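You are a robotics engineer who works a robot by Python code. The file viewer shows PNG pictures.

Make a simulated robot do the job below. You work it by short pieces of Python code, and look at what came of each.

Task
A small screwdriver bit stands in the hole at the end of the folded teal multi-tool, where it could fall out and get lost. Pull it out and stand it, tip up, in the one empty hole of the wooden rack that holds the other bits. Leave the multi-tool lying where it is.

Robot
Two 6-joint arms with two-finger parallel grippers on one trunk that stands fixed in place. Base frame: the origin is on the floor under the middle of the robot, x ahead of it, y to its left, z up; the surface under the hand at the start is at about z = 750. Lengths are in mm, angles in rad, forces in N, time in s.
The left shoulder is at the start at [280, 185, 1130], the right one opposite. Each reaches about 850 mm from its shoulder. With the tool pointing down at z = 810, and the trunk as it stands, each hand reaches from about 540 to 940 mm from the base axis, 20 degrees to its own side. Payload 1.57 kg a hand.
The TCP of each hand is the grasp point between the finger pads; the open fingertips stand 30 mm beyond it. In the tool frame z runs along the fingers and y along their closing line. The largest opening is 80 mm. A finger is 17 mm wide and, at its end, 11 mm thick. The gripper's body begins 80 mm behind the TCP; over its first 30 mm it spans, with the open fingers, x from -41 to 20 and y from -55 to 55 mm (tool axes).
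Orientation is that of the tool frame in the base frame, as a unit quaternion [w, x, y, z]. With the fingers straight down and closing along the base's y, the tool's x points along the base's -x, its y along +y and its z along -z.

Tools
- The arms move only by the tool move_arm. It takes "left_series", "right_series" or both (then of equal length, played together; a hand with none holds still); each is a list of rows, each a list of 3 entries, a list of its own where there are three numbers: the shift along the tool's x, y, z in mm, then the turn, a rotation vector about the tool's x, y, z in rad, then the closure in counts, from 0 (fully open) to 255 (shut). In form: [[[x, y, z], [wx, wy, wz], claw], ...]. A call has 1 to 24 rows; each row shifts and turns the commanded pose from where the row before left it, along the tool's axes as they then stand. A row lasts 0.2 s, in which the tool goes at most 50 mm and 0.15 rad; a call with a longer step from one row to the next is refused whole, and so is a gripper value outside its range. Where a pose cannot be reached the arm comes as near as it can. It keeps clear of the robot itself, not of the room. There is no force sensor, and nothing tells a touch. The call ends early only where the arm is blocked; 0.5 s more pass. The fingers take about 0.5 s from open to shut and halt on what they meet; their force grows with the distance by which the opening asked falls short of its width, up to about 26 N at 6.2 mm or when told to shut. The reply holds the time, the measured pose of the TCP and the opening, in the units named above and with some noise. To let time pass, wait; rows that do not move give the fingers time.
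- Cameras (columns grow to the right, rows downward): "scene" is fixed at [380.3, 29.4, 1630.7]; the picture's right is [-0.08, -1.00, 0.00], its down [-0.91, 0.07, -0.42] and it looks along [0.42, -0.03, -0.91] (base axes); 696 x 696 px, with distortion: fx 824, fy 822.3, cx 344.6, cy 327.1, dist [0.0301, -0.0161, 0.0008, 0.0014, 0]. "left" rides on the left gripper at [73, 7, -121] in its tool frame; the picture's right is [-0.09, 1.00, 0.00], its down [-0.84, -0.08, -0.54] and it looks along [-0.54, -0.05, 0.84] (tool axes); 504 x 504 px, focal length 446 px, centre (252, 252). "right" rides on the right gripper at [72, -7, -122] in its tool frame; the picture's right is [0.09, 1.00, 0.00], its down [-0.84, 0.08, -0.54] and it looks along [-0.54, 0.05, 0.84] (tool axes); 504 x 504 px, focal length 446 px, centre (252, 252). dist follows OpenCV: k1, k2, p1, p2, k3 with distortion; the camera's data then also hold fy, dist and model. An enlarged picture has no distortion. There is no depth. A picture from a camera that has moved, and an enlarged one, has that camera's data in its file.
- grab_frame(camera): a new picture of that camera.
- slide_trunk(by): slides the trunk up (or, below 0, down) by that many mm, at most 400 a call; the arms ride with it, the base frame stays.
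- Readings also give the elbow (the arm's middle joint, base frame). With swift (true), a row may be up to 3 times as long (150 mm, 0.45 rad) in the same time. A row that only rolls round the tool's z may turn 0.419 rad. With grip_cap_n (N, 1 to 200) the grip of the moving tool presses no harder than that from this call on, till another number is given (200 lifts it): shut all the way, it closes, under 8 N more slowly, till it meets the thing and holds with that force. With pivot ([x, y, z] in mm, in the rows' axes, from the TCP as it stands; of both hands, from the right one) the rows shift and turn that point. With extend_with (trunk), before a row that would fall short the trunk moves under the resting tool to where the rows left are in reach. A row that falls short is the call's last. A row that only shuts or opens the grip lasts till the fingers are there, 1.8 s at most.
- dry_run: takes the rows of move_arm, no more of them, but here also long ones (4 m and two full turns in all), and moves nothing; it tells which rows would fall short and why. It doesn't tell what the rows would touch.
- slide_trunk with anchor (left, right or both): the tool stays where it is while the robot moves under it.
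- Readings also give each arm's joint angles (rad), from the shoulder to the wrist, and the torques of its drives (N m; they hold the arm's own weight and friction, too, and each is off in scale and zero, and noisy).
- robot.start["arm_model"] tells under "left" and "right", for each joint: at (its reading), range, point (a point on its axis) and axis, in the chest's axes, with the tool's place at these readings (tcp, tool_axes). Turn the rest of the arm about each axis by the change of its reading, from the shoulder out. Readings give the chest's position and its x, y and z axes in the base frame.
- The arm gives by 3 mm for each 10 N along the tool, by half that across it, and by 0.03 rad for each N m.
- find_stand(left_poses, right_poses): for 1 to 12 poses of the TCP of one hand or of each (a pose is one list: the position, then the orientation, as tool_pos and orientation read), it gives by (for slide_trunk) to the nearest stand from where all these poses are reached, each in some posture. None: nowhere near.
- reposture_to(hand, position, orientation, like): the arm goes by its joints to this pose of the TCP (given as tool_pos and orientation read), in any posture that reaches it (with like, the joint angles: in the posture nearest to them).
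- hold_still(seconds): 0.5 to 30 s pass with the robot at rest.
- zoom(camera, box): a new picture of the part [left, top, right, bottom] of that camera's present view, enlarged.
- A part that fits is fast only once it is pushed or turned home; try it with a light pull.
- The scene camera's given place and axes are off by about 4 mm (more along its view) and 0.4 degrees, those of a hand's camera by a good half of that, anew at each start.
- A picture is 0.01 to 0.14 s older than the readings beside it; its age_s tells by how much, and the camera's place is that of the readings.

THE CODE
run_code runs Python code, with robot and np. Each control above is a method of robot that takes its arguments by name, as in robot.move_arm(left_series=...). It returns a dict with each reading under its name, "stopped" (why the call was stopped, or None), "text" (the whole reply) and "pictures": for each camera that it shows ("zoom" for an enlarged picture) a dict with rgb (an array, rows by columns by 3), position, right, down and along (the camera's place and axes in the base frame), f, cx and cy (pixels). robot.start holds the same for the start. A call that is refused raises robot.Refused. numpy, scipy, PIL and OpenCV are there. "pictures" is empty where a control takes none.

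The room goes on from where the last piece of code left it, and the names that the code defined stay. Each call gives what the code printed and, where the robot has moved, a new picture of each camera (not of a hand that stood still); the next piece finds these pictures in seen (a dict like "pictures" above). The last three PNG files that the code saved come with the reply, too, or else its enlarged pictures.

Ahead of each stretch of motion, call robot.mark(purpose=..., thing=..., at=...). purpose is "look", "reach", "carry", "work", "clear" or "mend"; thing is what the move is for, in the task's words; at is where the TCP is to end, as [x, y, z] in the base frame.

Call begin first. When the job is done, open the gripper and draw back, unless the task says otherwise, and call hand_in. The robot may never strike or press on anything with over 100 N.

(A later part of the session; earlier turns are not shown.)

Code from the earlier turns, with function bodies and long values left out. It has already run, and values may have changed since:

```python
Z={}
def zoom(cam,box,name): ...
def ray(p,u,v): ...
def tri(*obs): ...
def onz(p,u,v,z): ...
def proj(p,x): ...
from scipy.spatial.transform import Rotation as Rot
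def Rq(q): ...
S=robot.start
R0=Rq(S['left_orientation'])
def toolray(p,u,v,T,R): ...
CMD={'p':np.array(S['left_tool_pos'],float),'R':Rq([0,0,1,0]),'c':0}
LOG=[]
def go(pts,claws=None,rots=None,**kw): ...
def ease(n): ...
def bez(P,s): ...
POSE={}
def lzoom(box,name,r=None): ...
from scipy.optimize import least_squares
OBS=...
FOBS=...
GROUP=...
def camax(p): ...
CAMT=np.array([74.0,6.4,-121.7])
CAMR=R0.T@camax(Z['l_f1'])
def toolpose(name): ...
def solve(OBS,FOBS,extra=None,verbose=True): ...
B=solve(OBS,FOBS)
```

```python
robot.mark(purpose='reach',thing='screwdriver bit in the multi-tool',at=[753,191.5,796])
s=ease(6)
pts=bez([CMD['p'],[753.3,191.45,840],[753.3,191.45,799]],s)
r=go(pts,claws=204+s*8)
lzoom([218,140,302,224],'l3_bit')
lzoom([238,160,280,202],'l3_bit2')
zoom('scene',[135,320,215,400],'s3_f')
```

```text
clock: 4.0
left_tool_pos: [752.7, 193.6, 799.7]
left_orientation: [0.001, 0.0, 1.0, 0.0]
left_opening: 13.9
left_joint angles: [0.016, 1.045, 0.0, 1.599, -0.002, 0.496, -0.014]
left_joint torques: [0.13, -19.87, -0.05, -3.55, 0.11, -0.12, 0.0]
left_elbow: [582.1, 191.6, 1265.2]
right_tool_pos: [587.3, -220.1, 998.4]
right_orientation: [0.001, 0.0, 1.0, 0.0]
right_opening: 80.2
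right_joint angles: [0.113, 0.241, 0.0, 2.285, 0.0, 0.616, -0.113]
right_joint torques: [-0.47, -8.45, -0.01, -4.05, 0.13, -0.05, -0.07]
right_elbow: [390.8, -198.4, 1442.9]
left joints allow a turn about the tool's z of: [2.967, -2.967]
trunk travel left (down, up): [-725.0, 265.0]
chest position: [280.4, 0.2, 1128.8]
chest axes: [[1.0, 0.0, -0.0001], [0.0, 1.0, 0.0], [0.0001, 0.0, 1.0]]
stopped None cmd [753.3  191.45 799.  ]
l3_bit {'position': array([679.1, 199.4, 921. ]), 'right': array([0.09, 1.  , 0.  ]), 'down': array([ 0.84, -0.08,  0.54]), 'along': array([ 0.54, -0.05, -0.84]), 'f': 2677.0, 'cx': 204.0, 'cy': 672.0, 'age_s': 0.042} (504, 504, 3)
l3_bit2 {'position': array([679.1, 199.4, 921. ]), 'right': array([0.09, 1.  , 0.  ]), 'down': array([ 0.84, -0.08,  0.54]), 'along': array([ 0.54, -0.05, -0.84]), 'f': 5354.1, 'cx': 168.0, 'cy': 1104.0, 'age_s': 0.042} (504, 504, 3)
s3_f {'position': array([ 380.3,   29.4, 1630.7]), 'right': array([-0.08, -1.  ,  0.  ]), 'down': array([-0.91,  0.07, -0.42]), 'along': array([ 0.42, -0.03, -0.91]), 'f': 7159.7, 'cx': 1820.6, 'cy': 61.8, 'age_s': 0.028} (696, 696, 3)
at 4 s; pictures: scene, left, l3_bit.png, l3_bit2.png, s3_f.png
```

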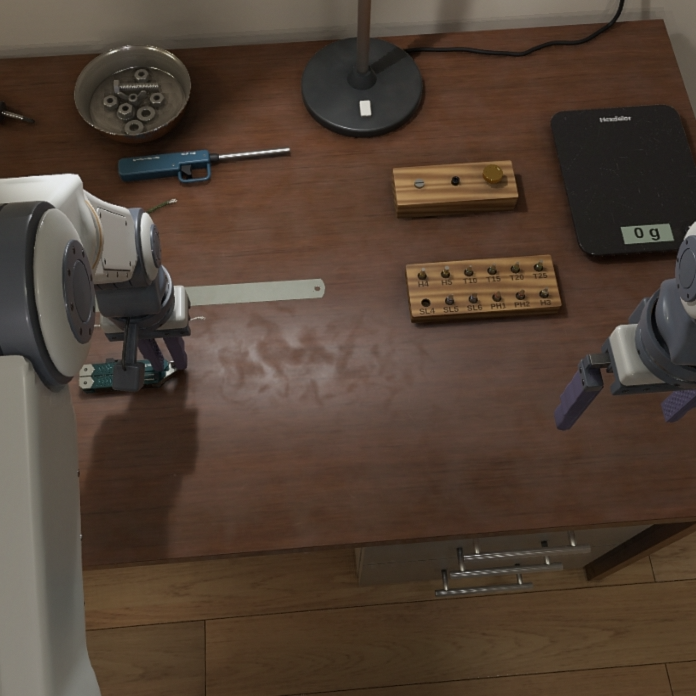

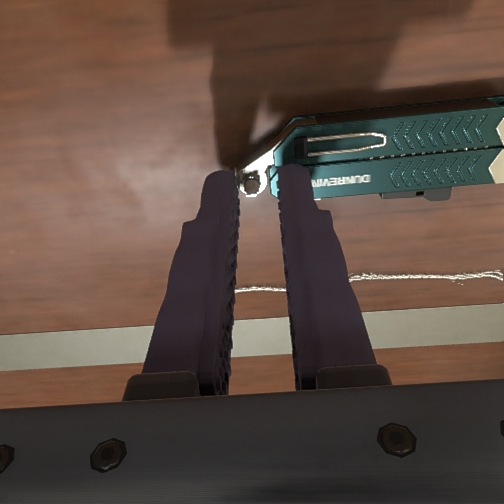

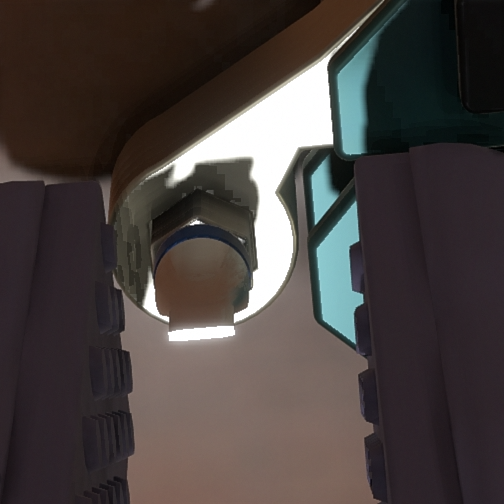

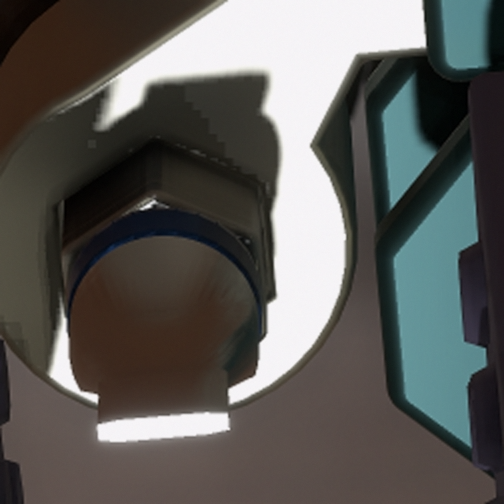

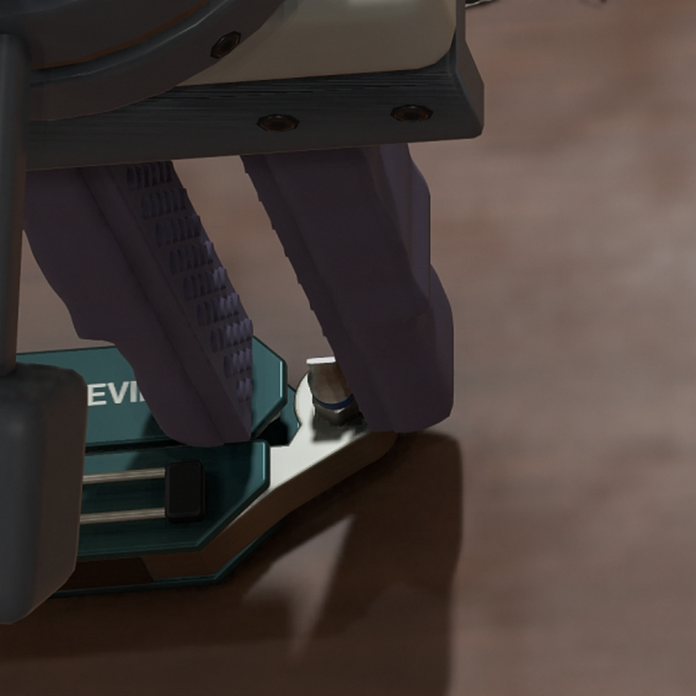

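```python
for n in ['l3_bit','l3_bit2','s3_f']: GROUP[n]=2
OBS+=[('l3_bit2','tip',163.5,427,1.5),('l3_bit2','hexv',158,138,2.5),('l3_bit2','shv',156,199,2),
('l2_bit','cornA',280,161,2),('l3_bit','cornA',338,156,2.5),('l_bit','cornA',349,185,3),('s_bit','cornA',225,389,3),
('l2_bit2','notch',368,168,2),('l3_bit2','notch',314,146,2),('s_bit','notch',280,360,3),
('l2_bit2','notch2',403,83,2),('l3_bit2','notch2',359,54,2),('s_bit','notch2',262,398,3)]
FOBS+=[('l3_bit',-1,1,13.9,101,181,1.5),('l3_bit',1,1,13.9,355,156,1.5),('s3_f',1,1,13.9,251,441,2),('s3_f',-1,1,13.9,367,431,2)]
B=solve(OBS,FOBS)
print(B['fun'][:2*len(OBS)+2*len(FOBS)].reshape(-1,2).T)
T,R=B['tp']('l3_bit');print(T,toolpose('l3_bit')[0]);print('tip in tool',R.T@(B['L']['tip']-T))
for i in range(3):
    g=robot.grab_frame(camera='left');print(g.keys() if i==0 else '',g.get('left_tool_pos'),g['pictures']['left']['position'],g.get('clock'))
```

```text
cost 16.60297487453987 n 147 max 1.8821365277856166 133
lcam [-2.94 -1.63 -0.84] [ 0.18 -0.08  0.11] scene [ 1.27  0.49 -0.06] [-0.24 -0.36  0.02] rcam [ 0. -0.  0.] [ 0. -0. -0.] finger [ 0.76 30.04  0.06]
 pose 0 [-0.05  0.02  0.1 ] [ 0.01  0.   -0.05]
 pose 1 [-0.02 -0.66 -0.27] [-0.04  0.    0.06]
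 pose 2 [0.06 0.63 0.17] [ 0.02 -0.   -0.01]
clip [740.4  210.55 764.88] [0.55 0.3  1.07]
cornA [746.89 200.22 763.38] [0.58 0.29 1.13]
hexv [749.09 191.25 761.16] [0.53 0.28 1.  ]
notch [749.89 196.28 761.19] [0.58 0.28 1.18]
notch2 [747.18 197.87 760.45] [0.58 0.28 1.22]
rul [845.64  21.8  749.69] [0.82 0.55 1.15]
rulA [832.89  17.51 749.34] [0.79 0.54 1.14]
rulB [859.02  17.28 749.37] [0.86 0.57 1.18]
scr [755.37 204.13 763.87] [0.5  0.28 0.86]
scrA [754.86 289.64 765.04] [0.58 0.42 1.06]
scrB [738.82 289.37 764.84] [0.54 0.4  1.01]
shv [750.15 191.09 763.57] [0.51 0.28 0.92]
tip [753.01 191.1  774.26] [0.51 0.27 0.86]
[[-0.25  0.45 -0.46  0.16  0.37 -0.2   0.16  0.21 -0.   -0.42  0.08 -0.2   0.1   0.12  0.02 -0.2  -0.43  0.09 -0.19 -0.36  0.05  0.   -0.54  0.35
  -0.3  -0.77  0.56  0.12  0.28 -0.06 -0.15 -0.2  -0.32 -0.06 -0.18 -0.13 -0.47 -0.91  1.01  0.7   0.34 -0.26  0.15 -0.12  0.21  0.14  0.42  0.05
  -0.64 -0.09 -0.   -0.31 -0.15  1.63]
 [-0.25 -0.27 -0.03  0.12  0.21 -0.08 -0.33 -0.01 -0.13 -0.5   0.04 -0.22  0.25 -0.27  0.46 -0.24 -0.1  -0.18 -0.23 -0.06 -0.2   0.79  0.6   0.48
   0.38  0.05  0.55  0.21  0.28  0.04  0.01 -0.4  -0.35 -0.19  0.47 -0.6  -0.14 -0.57  0.41 -0.36 -0.13  0.06 -0.21 -0.27  1.6  -0.21 -0.62  0.61
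   0.09 -0.01 -0.92  0.91 -0.24  0.44]]
[753.1  193.47 799.45] [753.04 192.84 799.27]
tip in tool [ 0.07 -2.36 25.19]
dict_keys(['stopped', 'text', 'taken', 'pictures']) None [679.1 199.4 921. ] None
 None [679.1 199.4 921. ] None
 None [679.1 199.4 921. ] None
at 4 s; pictures: none, as the robot has not moved
```

```python
s=ease(3)
pts=bez([CMD['p'],[753.3,189.9,794.6]],s)
r=go(pts,claws=[216,220,224])
lzoom([218,140,302,224],'l4_bit')
lzoom([238,160,280,202],'l4_bit2')
zoom('scene',[135,320,215,400],'s4_f')
```

```text
clock: 5.3
left_tool_pos: [752.5, 191.1, 793.9]
left_orientation: [0.001, 0.0, 1.0, 0.0]
left_opening: 10.1
left_joint angles: [0.012, 1.059, 0.0, 1.593, -0.002, 0.489, -0.01]
left_joint torques: [0.09, -20.21, -0.04, -3.61, 0.09, -0.04, 0.02]
left_elbow: [582.3, 190.3, 1261.6]
right_tool_pos: [587.3, -220.1, 998.3]
right_orientation: [0.001, 0.0, 1.0, 0.0]
right_opening: 80.2
right_joint angles: [0.113, 0.241, 0.0, 2.285, 0.0, 0.616, -0.113]
right_joint torques: [-0.58, -8.72, -0.04, -3.86, 0.15, -0.07, -0.05]
right_elbow: [390.8, -198.4, 1442.9]
left joints allow a turn about the tool's z of: [2.967, -2.967]
trunk travel left (down, up): [-725.0, 265.0]
chest position: [280.4, 0.2, 1128.8]
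chest axes: [[1.0, 0.0, -0.0001], [0.0, 1.0, 0.0], [0.0001, 0.0, 1.0]]
stopped None cmd [753.3 189.9 794.6]
l4_bit {'position': array([677.8, 197.1, 915.9]), 'right': array([0.09, 1.  , 0.  ]), 'down': array([ 0.84, -0.08,  0.54]), 'along': array([ 0.54, -0.05, -0.84]), 'f': 2677.0, 'cx': 204.0, 'cy': 672.0, 'age_s': 0.041} (504, 504, 3)
l4_bit2 {'position': array([677.8, 197.1, 915.9]), 'right': array([0.09, 1.  , 0.  ]), 'down': array([ 0.84, -0.08,  0.54]), 'along': array([ 0.54, -0.05, -0.84]), 'f': 5354.1, 'cx': 168.0, 'cy': 1104.0, 'age_s': 0.041} (504, 504, 3)
s4_f {'position': array([ 380.3,   29.4, 1630.7]), 'right': array([-0.08, -1.  ,  0.  ]), 'down': array([-0.91,  0.07, -0.42]), 'along': array([ 0.42, -0.03, -0.91]), 'f': 7159.7, 'cx': 1820.6, 'cy': 61.8, 'age_s': 0.027} (696, 696, 3)
at 5 s; pictures: scene, left, l4_bit.png, l4_bit2.png, s4_f.png
```

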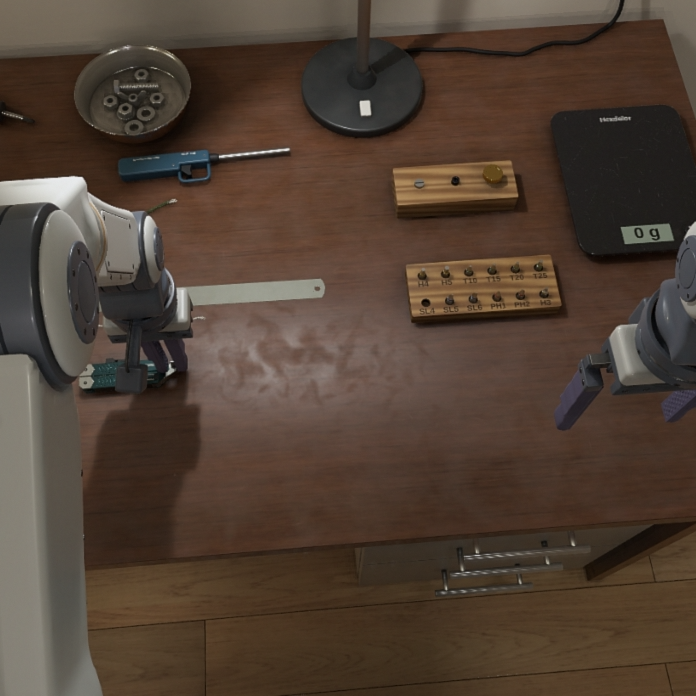

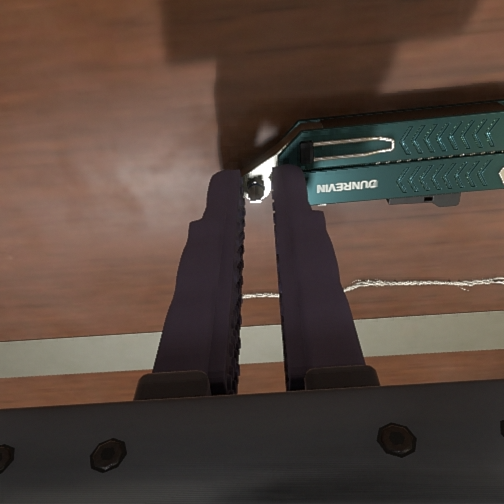

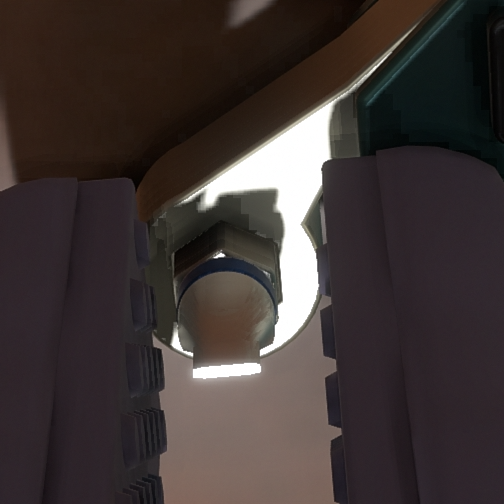

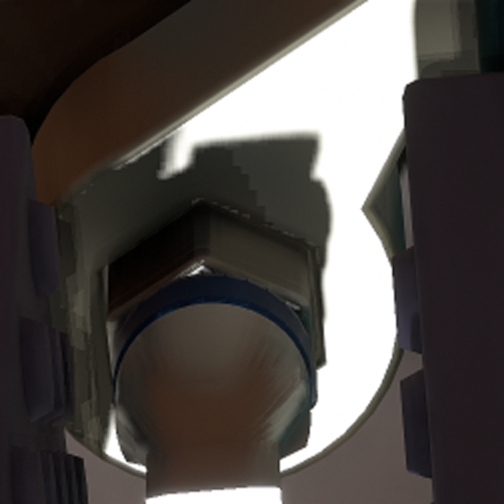

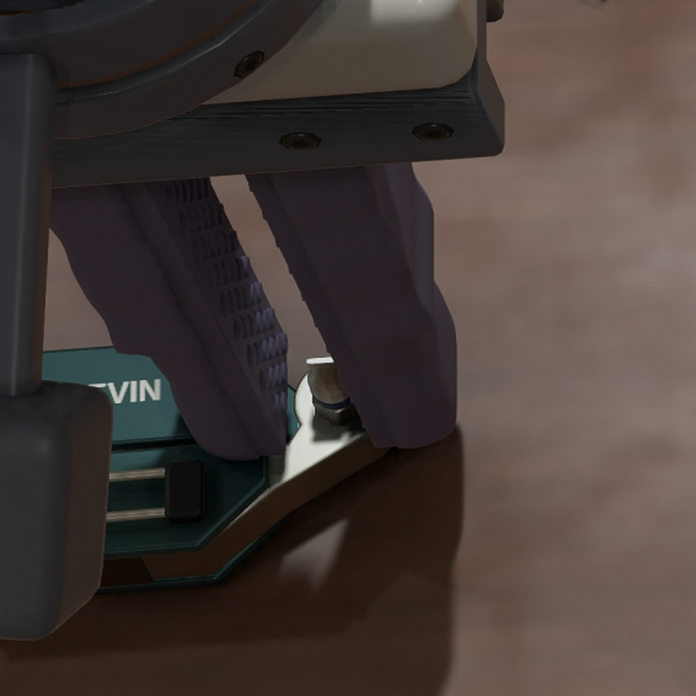

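```python
for n in ['l4_bit','l4_bit2','s4_f']: GROUP[n]=3
OBS+=[('l4_bit','tip',227,371.3,1),('l4_bit2','hexv',204,201,2.5),('l4_bit2','shv',202,262,2),('l4_bit2','notch',364,207,2)]
FOBS+=[('l4_bit',-1,1,10.1,133,178,1.5),('l4_bit',1,1,10.1,322,160,1.5),('s4_f',1,1,10.1,285,455,2),('s4_f',-1,1,10.1,374,448,2)]
B=solve(OBS,FOBS)
T,R=B['tp']('l4_bit');print(T,toolpose('l4_bit')[0])
for n in ['tip','shv','hexv','scr','cornA']: print(n,'in tool',R.T@(B['L'][n]-T))
```

```text
cost 26.487249613987693 n 169 max 2.9616351754690817 149
lcam [-3.12 -1.35 -0.87] [ 0.26 -0.02  0.14] scene [2.05 1.36 0.07] [-0.32 -0.29 -0.  ] rcam [-0.  0.  0.] [-0.  0.  0.] finger [ 0.74 30.05  0.06]
 pose 0 [-0.04  0.03  0.1 ] [ 0.   -0.   -0.05]
 pose 1 [-0.29 -1.04 -0.37] [-0.06  0.02  0.05]
 pose 2 [-0.3   0.14  0.07] [ 0.    0.01 -0.  ]
 pose 3 [0.63 0.86 0.2 ] [ 0.03 -0.02 -0.01]
clip [740.01 210.05 764.79] [0.52 0.25 1.02]
cornA [746.49 199.72 763.31] [0.54 0.24 1.08]
hexv [748.66 190.74 761.17] [0.48 0.22 0.93]
notch [749.6  195.74 760.71] [0.53 0.22 1.07]
notch2 [746.77 197.36 760.37] [0.54 0.22 1.16]
rul [845.02  21.33 749.88] [0.76 0.5  1.06]
rulA [832.27  17.05 749.55] [0.73 0.49 1.04]
rulB [858.38  16.8  749.55] [0.8  0.52 1.08]
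scr [754.96 203.61 763.78] [0.46 0.23 0.79]
scrA [754.51 289.09 764.79] [0.55 0.39 1.03]
scrB [738.48 288.83 764.63] [0.51 0.37 0.97]
shv [749.75 190.58 763.45] [0.46 0.22 0.85]
tip [752.63 190.62 774.18] [0.46 0.21 0.8 ]
[752.49 191.46 794.45] [751.86 190.61 794.24]
tip in tool [-0.12 -0.85 20.27]
shv in tool [ 2.78 -0.9  31.  ]
hexv in tool [ 3.87 -0.74 33.27]
scr in tool [-2.42 12.14 30.68]
cornA in tool [ 6.05  8.23 31.13]
at 5 s; pictures: none, as the robot has not moved
```

```python
q=np.array([753.3,189.2,794.6])
r=go([q,q,q],claws=[226,255,255],grip_cap_n=20)
lzoom([218,140,302,224],'l5_bit')
lzoom([238,165,280,207],'l5_bit2')
zoom('scene',[70,315,190,435],'s5_tool')
```

```text
clock: 6.3
left_tool_pos: [752.0, 189.0, 792.9]
left_orientation: [0.001, 0.0, 1.0, 0.001]
left_opening: 5.3
left_joint angles: [0.01, 1.059, 0.0, 1.593, -0.002, 0.489, -0.009]
left_joint torques: [0.19, -20.05, -0.01, -3.61, 0.19, -0.02, -0.02]
left_elbow: [582.5, 188.2, 1257.0]
right_tool_pos: [587.3, -220.1, 998.3]
right_orientation: [0.001, 0.0, 1.0, 0.0]
right_opening: 80.2
right_joint angles: [0.113, 0.241, 0.0, 2.285, 0.0, 0.616, -0.113]
right_joint torques: [-0.53, -8.88, 0.14, -3.86, 0.14, -0.07, -0.06]
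right_elbow: [390.8, -198.4, 1442.9]
left joints allow a turn about the tool's z of: [2.967, -2.967]
trunk travel left (down, up): [-725.0, 265.0]
chest position: [280.4, 0.2, 1128.8]
chest axes: [[1.0, 0.0, -0.0001], [0.0, 1.0, 0.0], [0.0001, 0.0, 1.0]]
stopped None cmd [753.3 189.2 794.6]
l5_bit {'position': array([679.7, 197.8, 915.7]), 'right': array([0.09, 1.  , 0.  ]), 'down': array([ 0.84, -0.08,  0.54]), 'along': array([ 0.54, -0.05, -0.84]), 'f': 2677.0, 'cx': 204.0, 'cy': 672.0, 'age_s': 0.04} (504, 504, 3)
l5_bit2 {'position': array([679.7, 197.8, 915.7]), 'right': array([0.09, 1.  , 0.  ]), 'down': array([ 0.84, -0.08,  0.54]), 'along': array([ 0.54, -0.05, -0.84]), 'f': 5354.1, 'cx': 168.0, 'cy': 1044.0, 'age_s': 0.04} (504, 504, 3)
s5_tool {'position': array([ 380.3,   29.4, 1630.7]), 'right': array([-0.08, -1.  ,  0.  ]), 'down': array([-0.91,  0.07, -0.42]), 'along': array([ 0.42, -0.03, -0.91]), 'f': 4776.5, 'cx': 1590.2, 'cy': 70.2, 'age_s': 0.026} (696, 696, 3)
at 6 s; pictures: scene, left, l5_bit.png, l5_bit2.png, s5_tool.png
```

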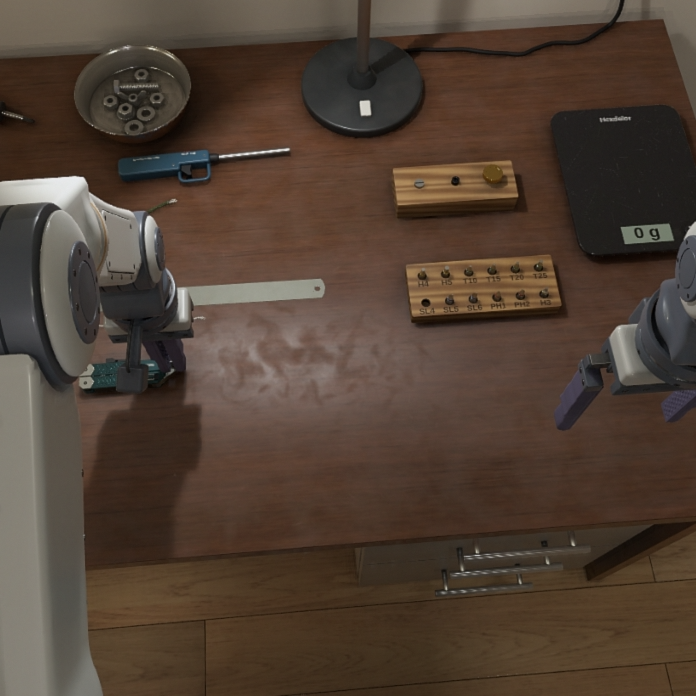

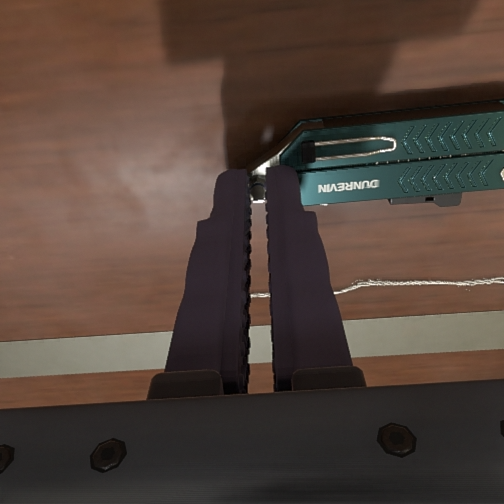

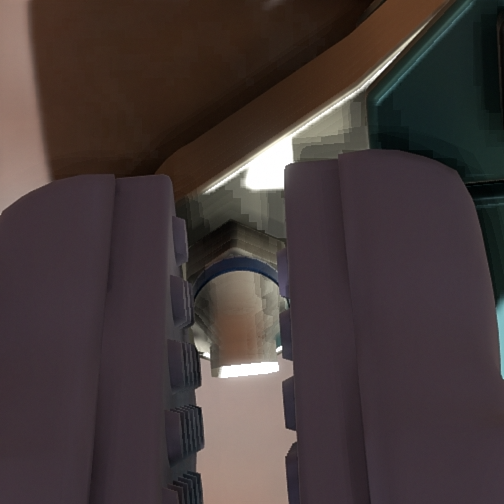

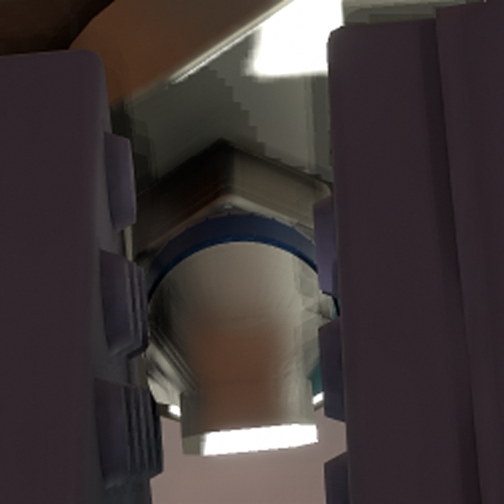

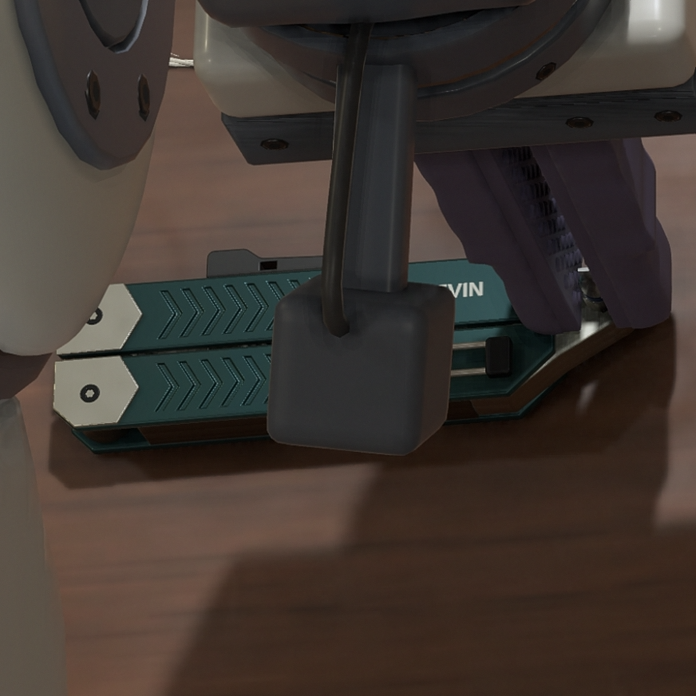

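```python
robot.mark(purpose='work',thing='pull the screwdriver bit out of the multi-tool',at=[753,190,815])
pts=bez([CMD['p'],[753.3,189.4,799.6]],[0.25,0.62,1])
r=go(pts)
lzoom([218,140,302,224],'l6_bit')
lzoom([238,160,280,202],'l6_bit2')
zoom('scene',[70,315,190,435],'s6_tool')
```

```text
clock: 7.5
left_tool_pos: [752.6, 190.7, 800.0]
left_orientation: [0.001, 0.0, 1.0, 0.0]
left_opening: 5.3
left_joint angles: [0.01, 1.044, 0.0, 1.599, -0.002, 0.497, -0.01]
left_joint torques: [0.21, -20.99, 0.02, -3.39, 0.13, 0.05, 0.01]
left_elbow: [583.3, 187.3, 1262.5]
right_tool_pos: [587.3, -220.1, 998.3]
right_orientation: [0.001, 0.0, 1.0, 0.0]
right_opening: 80.2
right_joint angles: [0.113, 0.241, 0.0, 2.285, 0.0, 0.616, -0.113]
right_joint torques: [-0.56, -8.71, 0.1, -3.94, 0.13, -0.07, -0.06]
right_elbow: [390.8, -198.4, 1442.9]
left joints allow a turn about the tool's z of: [2.967, -2.967]
trunk travel left (down, up): [-725.0, 265.0]
chest position: [280.4, 0.2, 1128.8]
chest axes: [[1.0, 0.0, -0.0001], [0.0, 1.0, 0.0], [0.0001, 0.0, 1.0]]
stopped None cmd [753.3 189.4 799.6]
l6_bit {'position': array([679.6, 196.4, 922.7]), 'right': array([ 0.09,  1.  , -0.  ]), 'down': array([ 0.84, -0.08,  0.54]), 'along': array([ 0.54, -0.05, -0.84]), 'f': 2677.0, 'cx': 204.0, 'cy': 672.0, 'age_s': 0.022} (504, 504, 3)
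l6_bit2 {'position': array([679.6, 196.4, 922.7]), 'right': array([ 0.09,  1.  , -0.  ]), 'down': array([ 0.84, -0.08,  0.54]), 'along': array([ 0.54, -0.05, -0.84]), 'f': 5354.1, 'cx': 168.0, 'cy': 1104.0, 'age_s': 0.022} (504, 504, 3)
s6_tool {'position': array([ 380.3,   29.4, 1630.7]), 'right': array([-0.08, -1.  ,  0.  ]), 'down': array([-0.91,  0.07, -0.42]), 'along': array([ 0.42, -0.03, -0.91]), 'f': 4776.5, 'cx': 1590.2, 'cy': 70.2, 'age_s': 0.042} (696, 696, 3)
at 7 s; pictures: scene, left, l6_bit.png, l6_bit2.png, s6_tool.png
```

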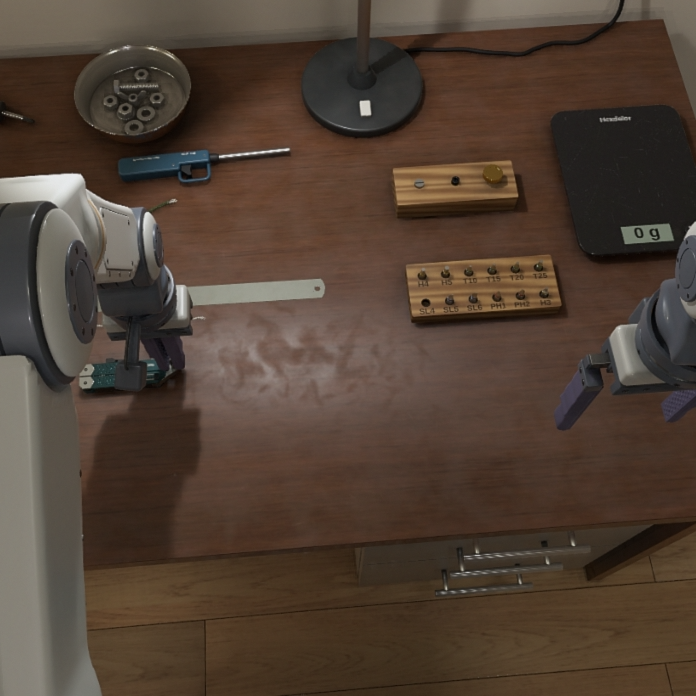

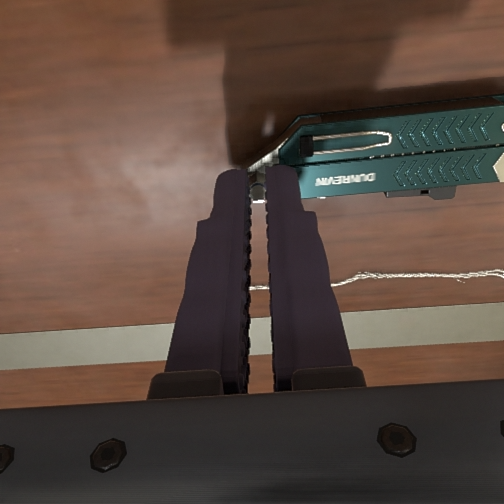

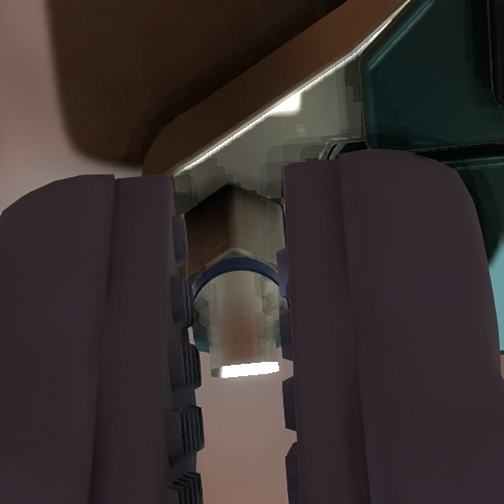

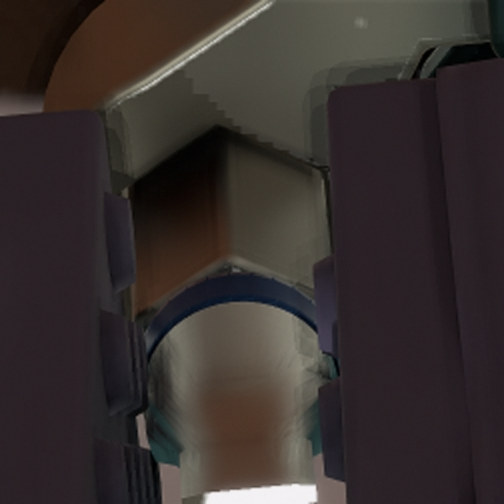

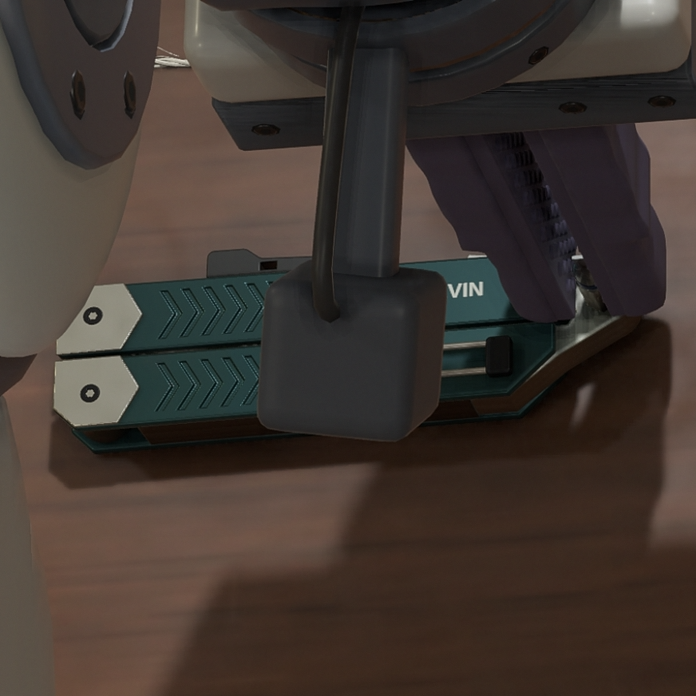

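```python
OBS+=[('s_hole','hole',198,506,1.5),('r_hole','hole',340.5,153.5,1.5),('r_hole2','hole',253,257,2),
('s_hole','sl5',511,408.5,1.5),('r_hole','sl5',130.5,226.5,1),
('s_hole','h4',166,92,1.5),('r_hole','h4',303.5,460.5,1),
('s_hole','h5',459,72,1.5),('r_hole','h5',79,445.5,1),
('s_rack','t25',578,230,1.5),('r_rack','t25',66,304,1.5)]
B=solve(OBS,FOBS,extra=lambda L,x,tp,pr:[(L['t25'][2]-L['h4'][2])/0.5])
H=B['L']['hole']
print(robot.dry_run(left_series=[[[0,0,-20],[0,0,0],255],[[-(H[0]-753.3),H[1]-189.4,-35],[0,0,0],255],[[0,0,55],[0,0,0],255]])['text'])
```

```text
cost 26.880049185879628 n 192 max 2.9964996501049836 171
lcam [-3.12 -1.35 -0.92] [ 0.27 -0.01  0.14] scene [2.02 1.42 0.54] [-0.33 -0.28 -0.  ] rcam [ 0.2   1.01 -0.45] [ 0.04 -0.01  0.02] finger [ 0.74 30.03  0.06]
 pose 0 [-0.06  0.04  0.12] [ 0.   -0.   -0.05]
 pose 1 [-0.28 -1.05 -0.38] [-0.06  0.02  0.06]
 pose 2 [-0.3   0.13  0.06] [ 0.    0.01 -0.  ]
 pose 3 [0.63 0.85 0.2 ] [ 0.03 -0.02 -0.01]
clip [740.02 210.04 764.77] [0.52 0.25 1.02]
cornA [746.5  199.71 763.28] [0.54 0.24 1.08]
h4 [ 841.59 -103.42  785.83] [2.49 0.97 4.27]
h5 [ 841.62 -131.36  785.79] [2.53 1.12 4.29]
hexv [748.67 190.73 761.13] [0.48 0.22 0.93]
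hole [ 805.54 -103.5   770.18] [2.26 0.96 4.36]
notch [749.62 195.73 760.67] [0.53 0.22 1.07]
notch2 [746.79 197.35 760.33] [0.54 0.22 1.16]
rul [845.12  21.23 749.77] [0.73 0.47 1.04]
rulA [832.37  16.95 749.45] [0.71 0.46 1.03]
rulB [858.5   16.71 749.45] [0.77 0.49 1.06]
scr [754.98 203.6  763.75] [0.45 0.23 0.79]
scrA [754.51 289.1  764.78] [0.55 0.39 1.03]
scrB [738.47 288.84 764.62] [0.51 0.36 0.97]
shv [749.76 190.57 763.41] [0.46 0.22 0.85]
sl5 [ 805.62 -131.38  786.04] [2.29 1.1  4.25]
t25 [ 841.64 -242.92  785.81] [2.64 1.82 4.31]
tip [752.65 190.61 774.15] [0.46 0.21 0.8 ]
every row is in reach
at 7 s; pictures: scene
```

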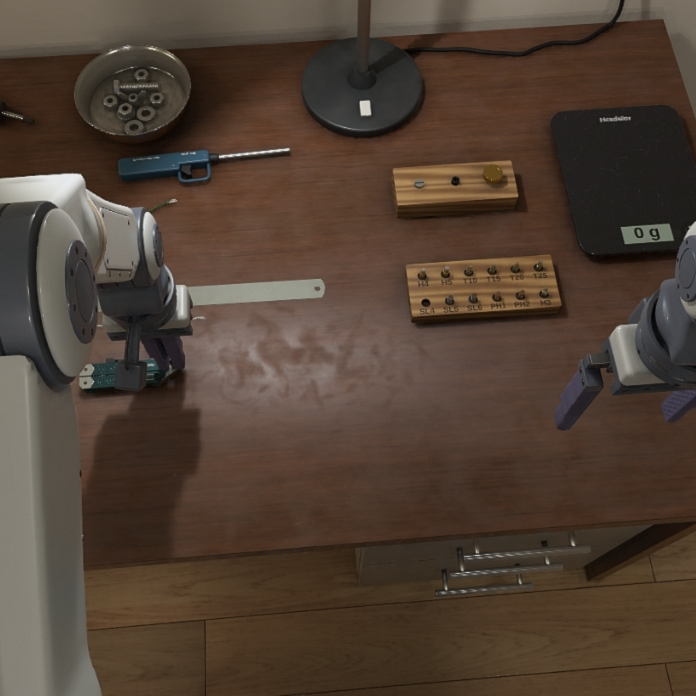

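```python
pts=bez([CMD['p'],[753.3,189.4,822]],[0.14,0.36,0.68,1])
r=go(pts)
lzoom([218,130,302,214],'l7_bit')
lzoom([238,155,280,197],'l7_bit2')
zoom('scene',[135,315,215,395],'s7_f')
```

```text
clock: 8.7
left_tool_pos: [754.2, 189.5, 822.3]
left_orientation: [0.001, 0.0, 1.0, 0.0]
left_opening: 5.3
left_joint angles: [0.012, 0.991, 0.0, 1.616, -0.002, 0.532, -0.01]
left_joint torques: [-0.02, -20.8, -0.03, -3.4, 0.07, 0.08, 0.05]
left_elbow: [573.9, 186.9, 1279.9]
right_tool_pos: [587.4, -220.2, 998.3]
right_orientation: [0.001, 0.0, 1.0, 0.0]
right_opening: 80.2
right_joint angles: [0.113, 0.241, 0.0, 2.285, 0.0, 0.616, -0.113]
right_joint torques: [-0.56, -8.83, -0.05, -3.95, 0.15, -0.07, -0.05]
right_elbow: [390.8, -198.4, 1442.9]
left joints allow a turn about the tool's z of: [2.967, -2.967]
trunk travel left (down, up): [-725.0, 265.0]
chest position: [280.4, 0.2, 1128.8]
chest axes: [[1.0, 0.0, -0.0001], [0.0, 1.0, 0.0], [0.0001, 0.0, 1.0]]
stopped None cmd [753.3 189.4 822. ]
l7_bit {'position': array([679.6, 197.6, 942.8]), 'right': array([0.09, 1.  , 0.  ]), 'down': array([ 0.84, -0.08,  0.54]), 'along': array([ 0.54, -0.05, -0.84]), 'f': 2677.0, 'cx': 204.0, 'cy': 732.0, 'age_s': 0.021} (504, 504, 3)
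l7_bit2 {'position': array([679.6, 197.6, 942.8]), 'right': array([0.09, 1.  , 0.  ]), 'down': array([ 0.84, -0.08,  0.54]), 'along': array([ 0.54, -0.05, -0.84]), 'f': 5354.1, 'cx': 168.0, 'cy': 1164.0, 'age_s': 0.021} (504, 504, 3)
s7_f {'position': array([ 380.3,   29.4, 1630.7]), 'right': array([-0.08, -1.  ,  0.  ]), 'down': array([-0.91,  0.07, -0.42]), 'along': array([ 0.42, -0.03, -0.91]), 'f': 7159.7, 'cx': 1820.6, 'cy': 105.3, 'age_s': 0.041} (696, 696, 3)
at 9 s; pictures: scene, left, l7_bit.png, l7_bit2.png, s7_f.png
```

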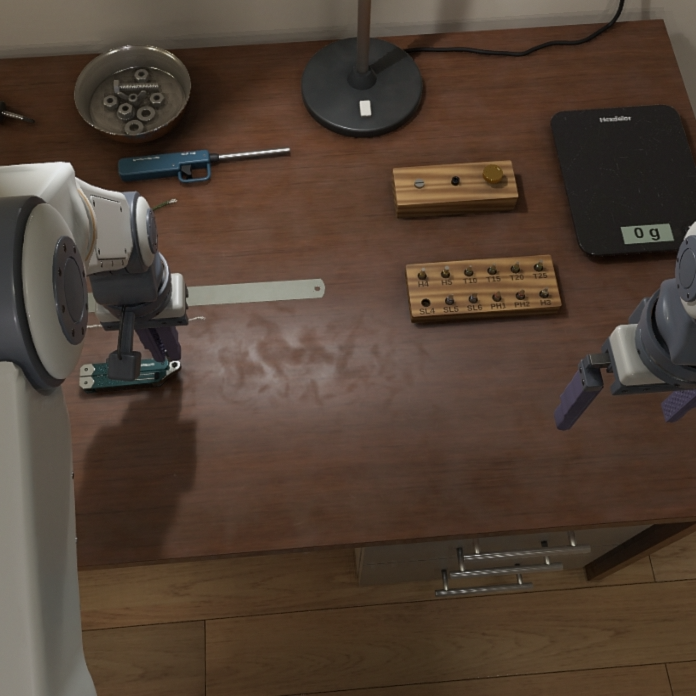

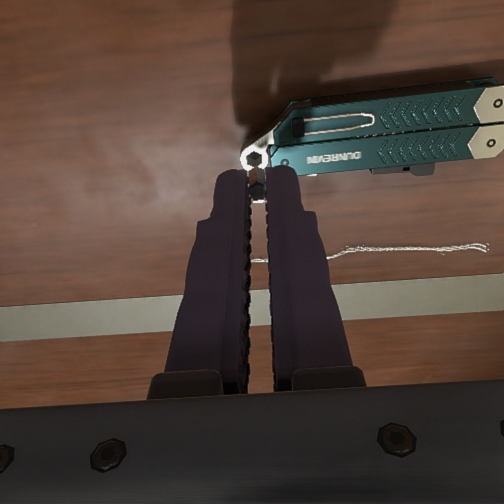

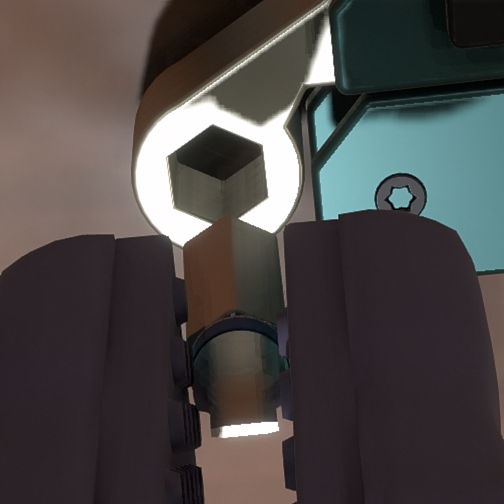

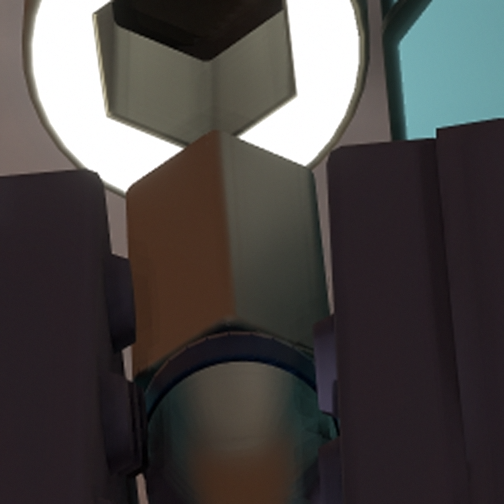

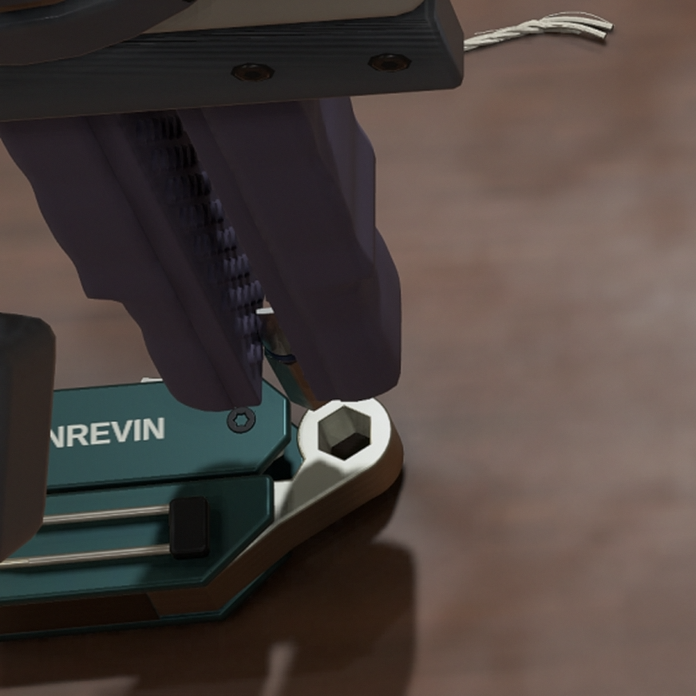

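```python
robot.mark(purpose='carry',thing='screwdriver bit to the empty hole of the rack',at=[806,-103,804])
s=ease(12)
pts=bez([CMD['p'],[753.3,185,880],[800,-70,890],[805,-102,852]],s)
print(np.linalg.norm(np.diff([CMD['p']]+pts,axis=0),axis=1))
r=go(pts)
lzoom([218,125,302,209],'l8_bit')
lzoom([234,125,276,167],'l8_hole')
zoom('right',[310,225,394,309],'r8_bit')
```

```text
[ 5.38 15.65 25.08 32.78 38.2  41.   41.   38.2  32.8  25.15 15.77  5.39]
clock: 11.5
left_tool_pos: [805.8, -100.7, 853.9]
left_orientation: [0.0, 0.0, 1.0, 0.001]
left_opening: 0.0
left_joint angles: [-0.497, 1.286, 0.0, 0.782, -0.002, 1.073, 0.499]
left_joint torques: [-0.04, -23.91, -0.04, -5.43, 0.19, -0.13, 0.01]
left_elbow: [565.1, 29.2, 1189.2]
right_tool_pos: [587.3, -220.2, 998.3]
right_orientation: [0.001, 0.0, 1.0, 0.0]
right_opening: 80.2
right_joint angles: [0.113, 0.241, 0.0, 2.285, 0.0, 0.616, -0.113]
right_joint torques: [-0.49, -8.42, -0.02, -3.99, 0.17, -0.03, -0.07]
right_elbow: [390.8, -198.4, 1442.9]
left joints allow a turn about the tool's z of: [3.491, -2.443]
trunk travel left (down, up): [-725.0, 265.0]
chest position: [280.4, 0.1, 1128.8]
chest axes: [[1.0, 0.0, -0.0001], [0.0, 1.0, 0.0], [0.0001, 0.0, 1.0]]
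stopped None cmd [ 805. -102.  852.]
l8_bit {'position': array([732.3, -93.4, 976.1]), 'right': array([0.09, 1.  , 0.  ]), 'down': array([ 0.84, -0.08,  0.54]), 'along': array([ 0.54, -0.05, -0.84]), 'f': 2677.0, 'cx': 204.0, 'cy': 762.0, 'age_s': 0.035} (504, 504, 3)
l8_hole {'position': array([732.3, -93.4, 976.1]), 'right': array([0.09, 1.  , 0.  ]), 'down': array([ 0.84, -0.08,  0.54]), 'along': array([ 0.54, -0.05, -0.84]), 'f': 5354.1, 'cx': 216.0, 'cy': 1524.0, 'age_s': 0.035} (504, 504, 3)
r8_bit {'position': array([ 516.2, -227.6, 1119.3]), 'right': array([-0.09,  1.  , -0.  ]), 'down': array([0.84, 0.08, 0.54]), 'along': array([ 0.54,  0.05, -0.84]), 'f': 2677.0, 'cx': -348.0, 'cy': 162.0, 'age_s': 0.043} (504, 504, 3)
at 12 s; pictures: scene, left, l8_bit.png, l8_hole.png, r8_bit.png
```

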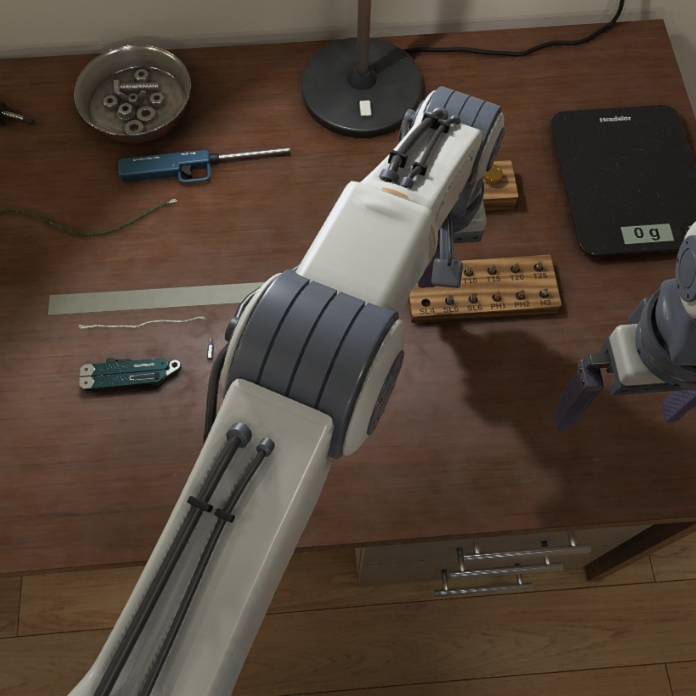

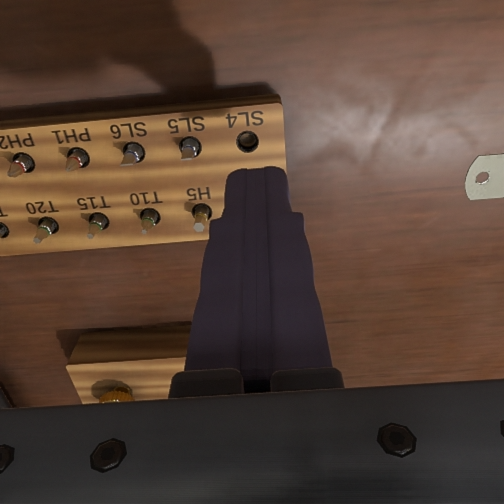

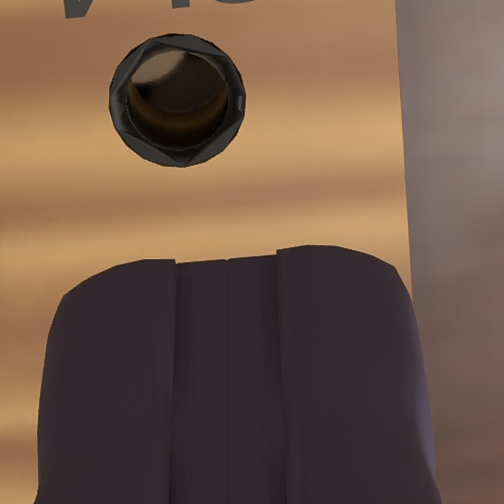

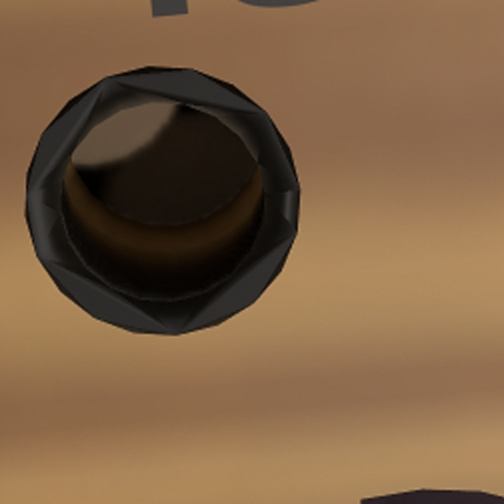

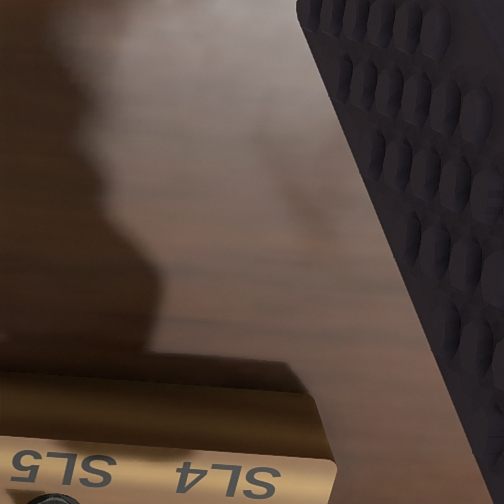

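```python
zoom('scene',[190,329,230,369],'s8_bit')
zoom('scene',[70,270,240,440],'s8_area')
lzoom([150,95,290,235],'l8_rack')
```

```text
s8_bit {'position': array([ 380.3,   29.4, 1630.7]), 'right': array([-0.08, -1.  ,  0.  ]), 'down': array([-0.91,  0.07, -0.42]), 'along': array([ 0.42, -0.03, -0.91]), 'f': 12401.4, 'cx': 2373.3, 'cy': 18.4, 'age_s': 0.055} (696, 696, 3)
s8_area {'position': array([ 380.3,   29.4, 1630.7]), 'right': array([-0.08, -1.  ,  0.  ]), 'down': array([-0.91,  0.07, -0.42]), 'along': array([ 0.42, -0.03, -0.91]), 'f': 3369.3, 'cx': 1122.1, 'cy': 233.8, 'age_s': 0.055} (696, 696, 3)
l8_rack {'position': array([732.3, -93.4, 976.1]), 'right': array([0.09, 1.  , 0.  ]), 'down': array([ 0.84, -0.08,  0.54]), 'along': array([ 0.54, -0.05, -0.84]), 'f': 1606.2, 'cx': 367.2, 'cy': 565.2, 'age_s': 0.035} (504, 504, 3)
at 12 s; pictures: s8_bit.png, s8_area.png, l8_rack.png
```

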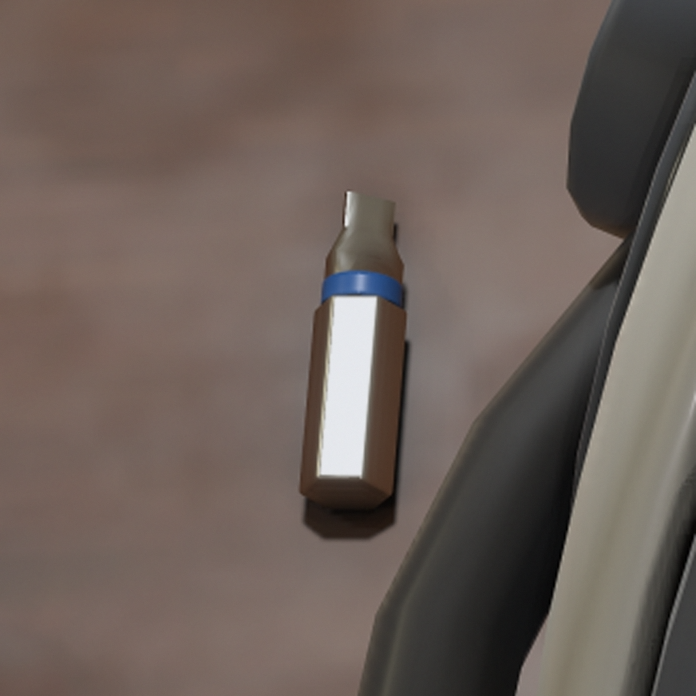

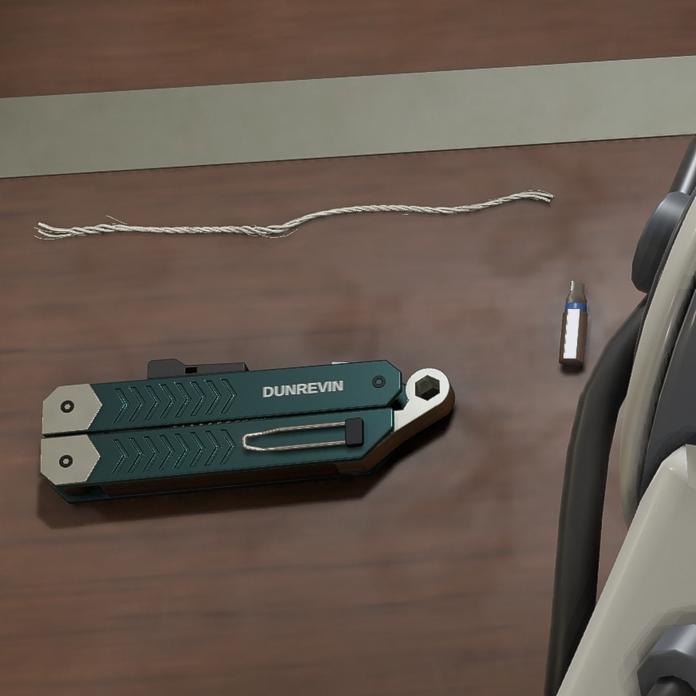

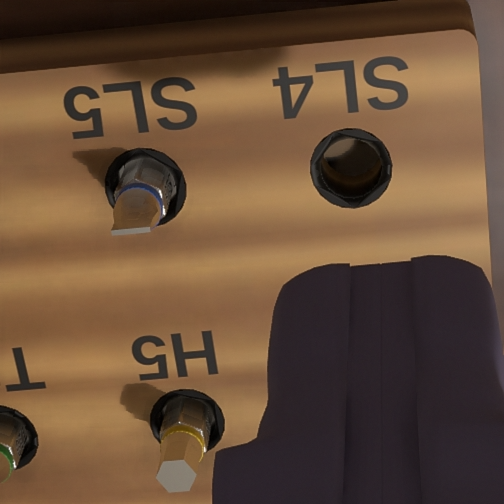

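```python
lzoom([444,138,504,218],'l8_ruler')
lzoom([165,120,225,180],'l8_sl5')
lzoom([170,190,230,250],'l8_h5')
import inspect
for i,r in enumerate([S]+LOG):
    print(i,r['left_tool_pos'],r['left_joint angles'],r['pictures'].get('left',{}).get('position'))
```

```text
l8_ruler {'position': array([732.3, -93.4, 976.1]), 'right': array([0.09, 1.  , 0.  ]), 'down': array([ 0.84, -0.08,  0.54]), 'along': array([ 0.54, -0.05, -0.84]), 'f': 2810.9, 'cx': -1083.6, 'cy': 718.2, 'age_s': 0.035} (504, 504, 3)
l8_sl5 {'position': array([732.3, -93.4, 976.1]), 'right': array([0.09, 1.  , 0.  ]), 'down': array([ 0.84, -0.08,  0.54]), 'along': array([ 0.54, -0.05, -0.84]), 'f': 3747.8, 'cx': 730.8, 'cy': 1108.8, 'age_s': 0.035} (504, 504, 3)
l8_h5 {'position': array([732.3, -93.4, 976.1]), 'right': array([0.09, 1.  , 0.  ]), 'down': array([ 0.84, -0.08,  0.54]), 'along': array([ 0.54, -0.05, -0.84]), 'f': 3747.8, 'cx': 688.8, 'cy': 520.8, 'age_s': 0.035} (504, 504, 3)
0 [547.2, 216.4, 1063.2] [0.117, -0.017, 0.0, 2.328, 0.0, 0.831, -0.117] [ 473.2  222.8 1184.9]
1 [745.5, 192.8, 860.3] [0.014, 0.887, 0.0, 1.677, -0.002, 0.576, -0.014] None
2 [752.7, 193.6, 799.7] [0.016, 1.045, 0.0, 1.599, -0.002, 0.496, -0.014] None
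3 [752.5, 191.1, 793.9] [0.012, 1.059, 0.0, 1.593, -0.002, 0.489, -0.01] None
4 [752.0, 189.0, 792.9] [0.01, 1.059, 0.0, 1.593, -0.002, 0.489, -0.009] None
5 [752.6, 190.7, 800.0] [0.01, 1.044, 0.0, 1.599, -0.002, 0.497, -0.01] None
6 [754.2, 189.5, 822.3] [0.012, 0.991, 0.0, 1.616, -0.002, 0.532, -0.01] None
7 [805.8, -100.7, 853.9] [-0.497, 1.286, 0.0, 0.782, -0.002, 1.073, 0.499] None
at 12 s; pictures: l8_ruler.png, l8_sl5.png, l8_h5.png
```

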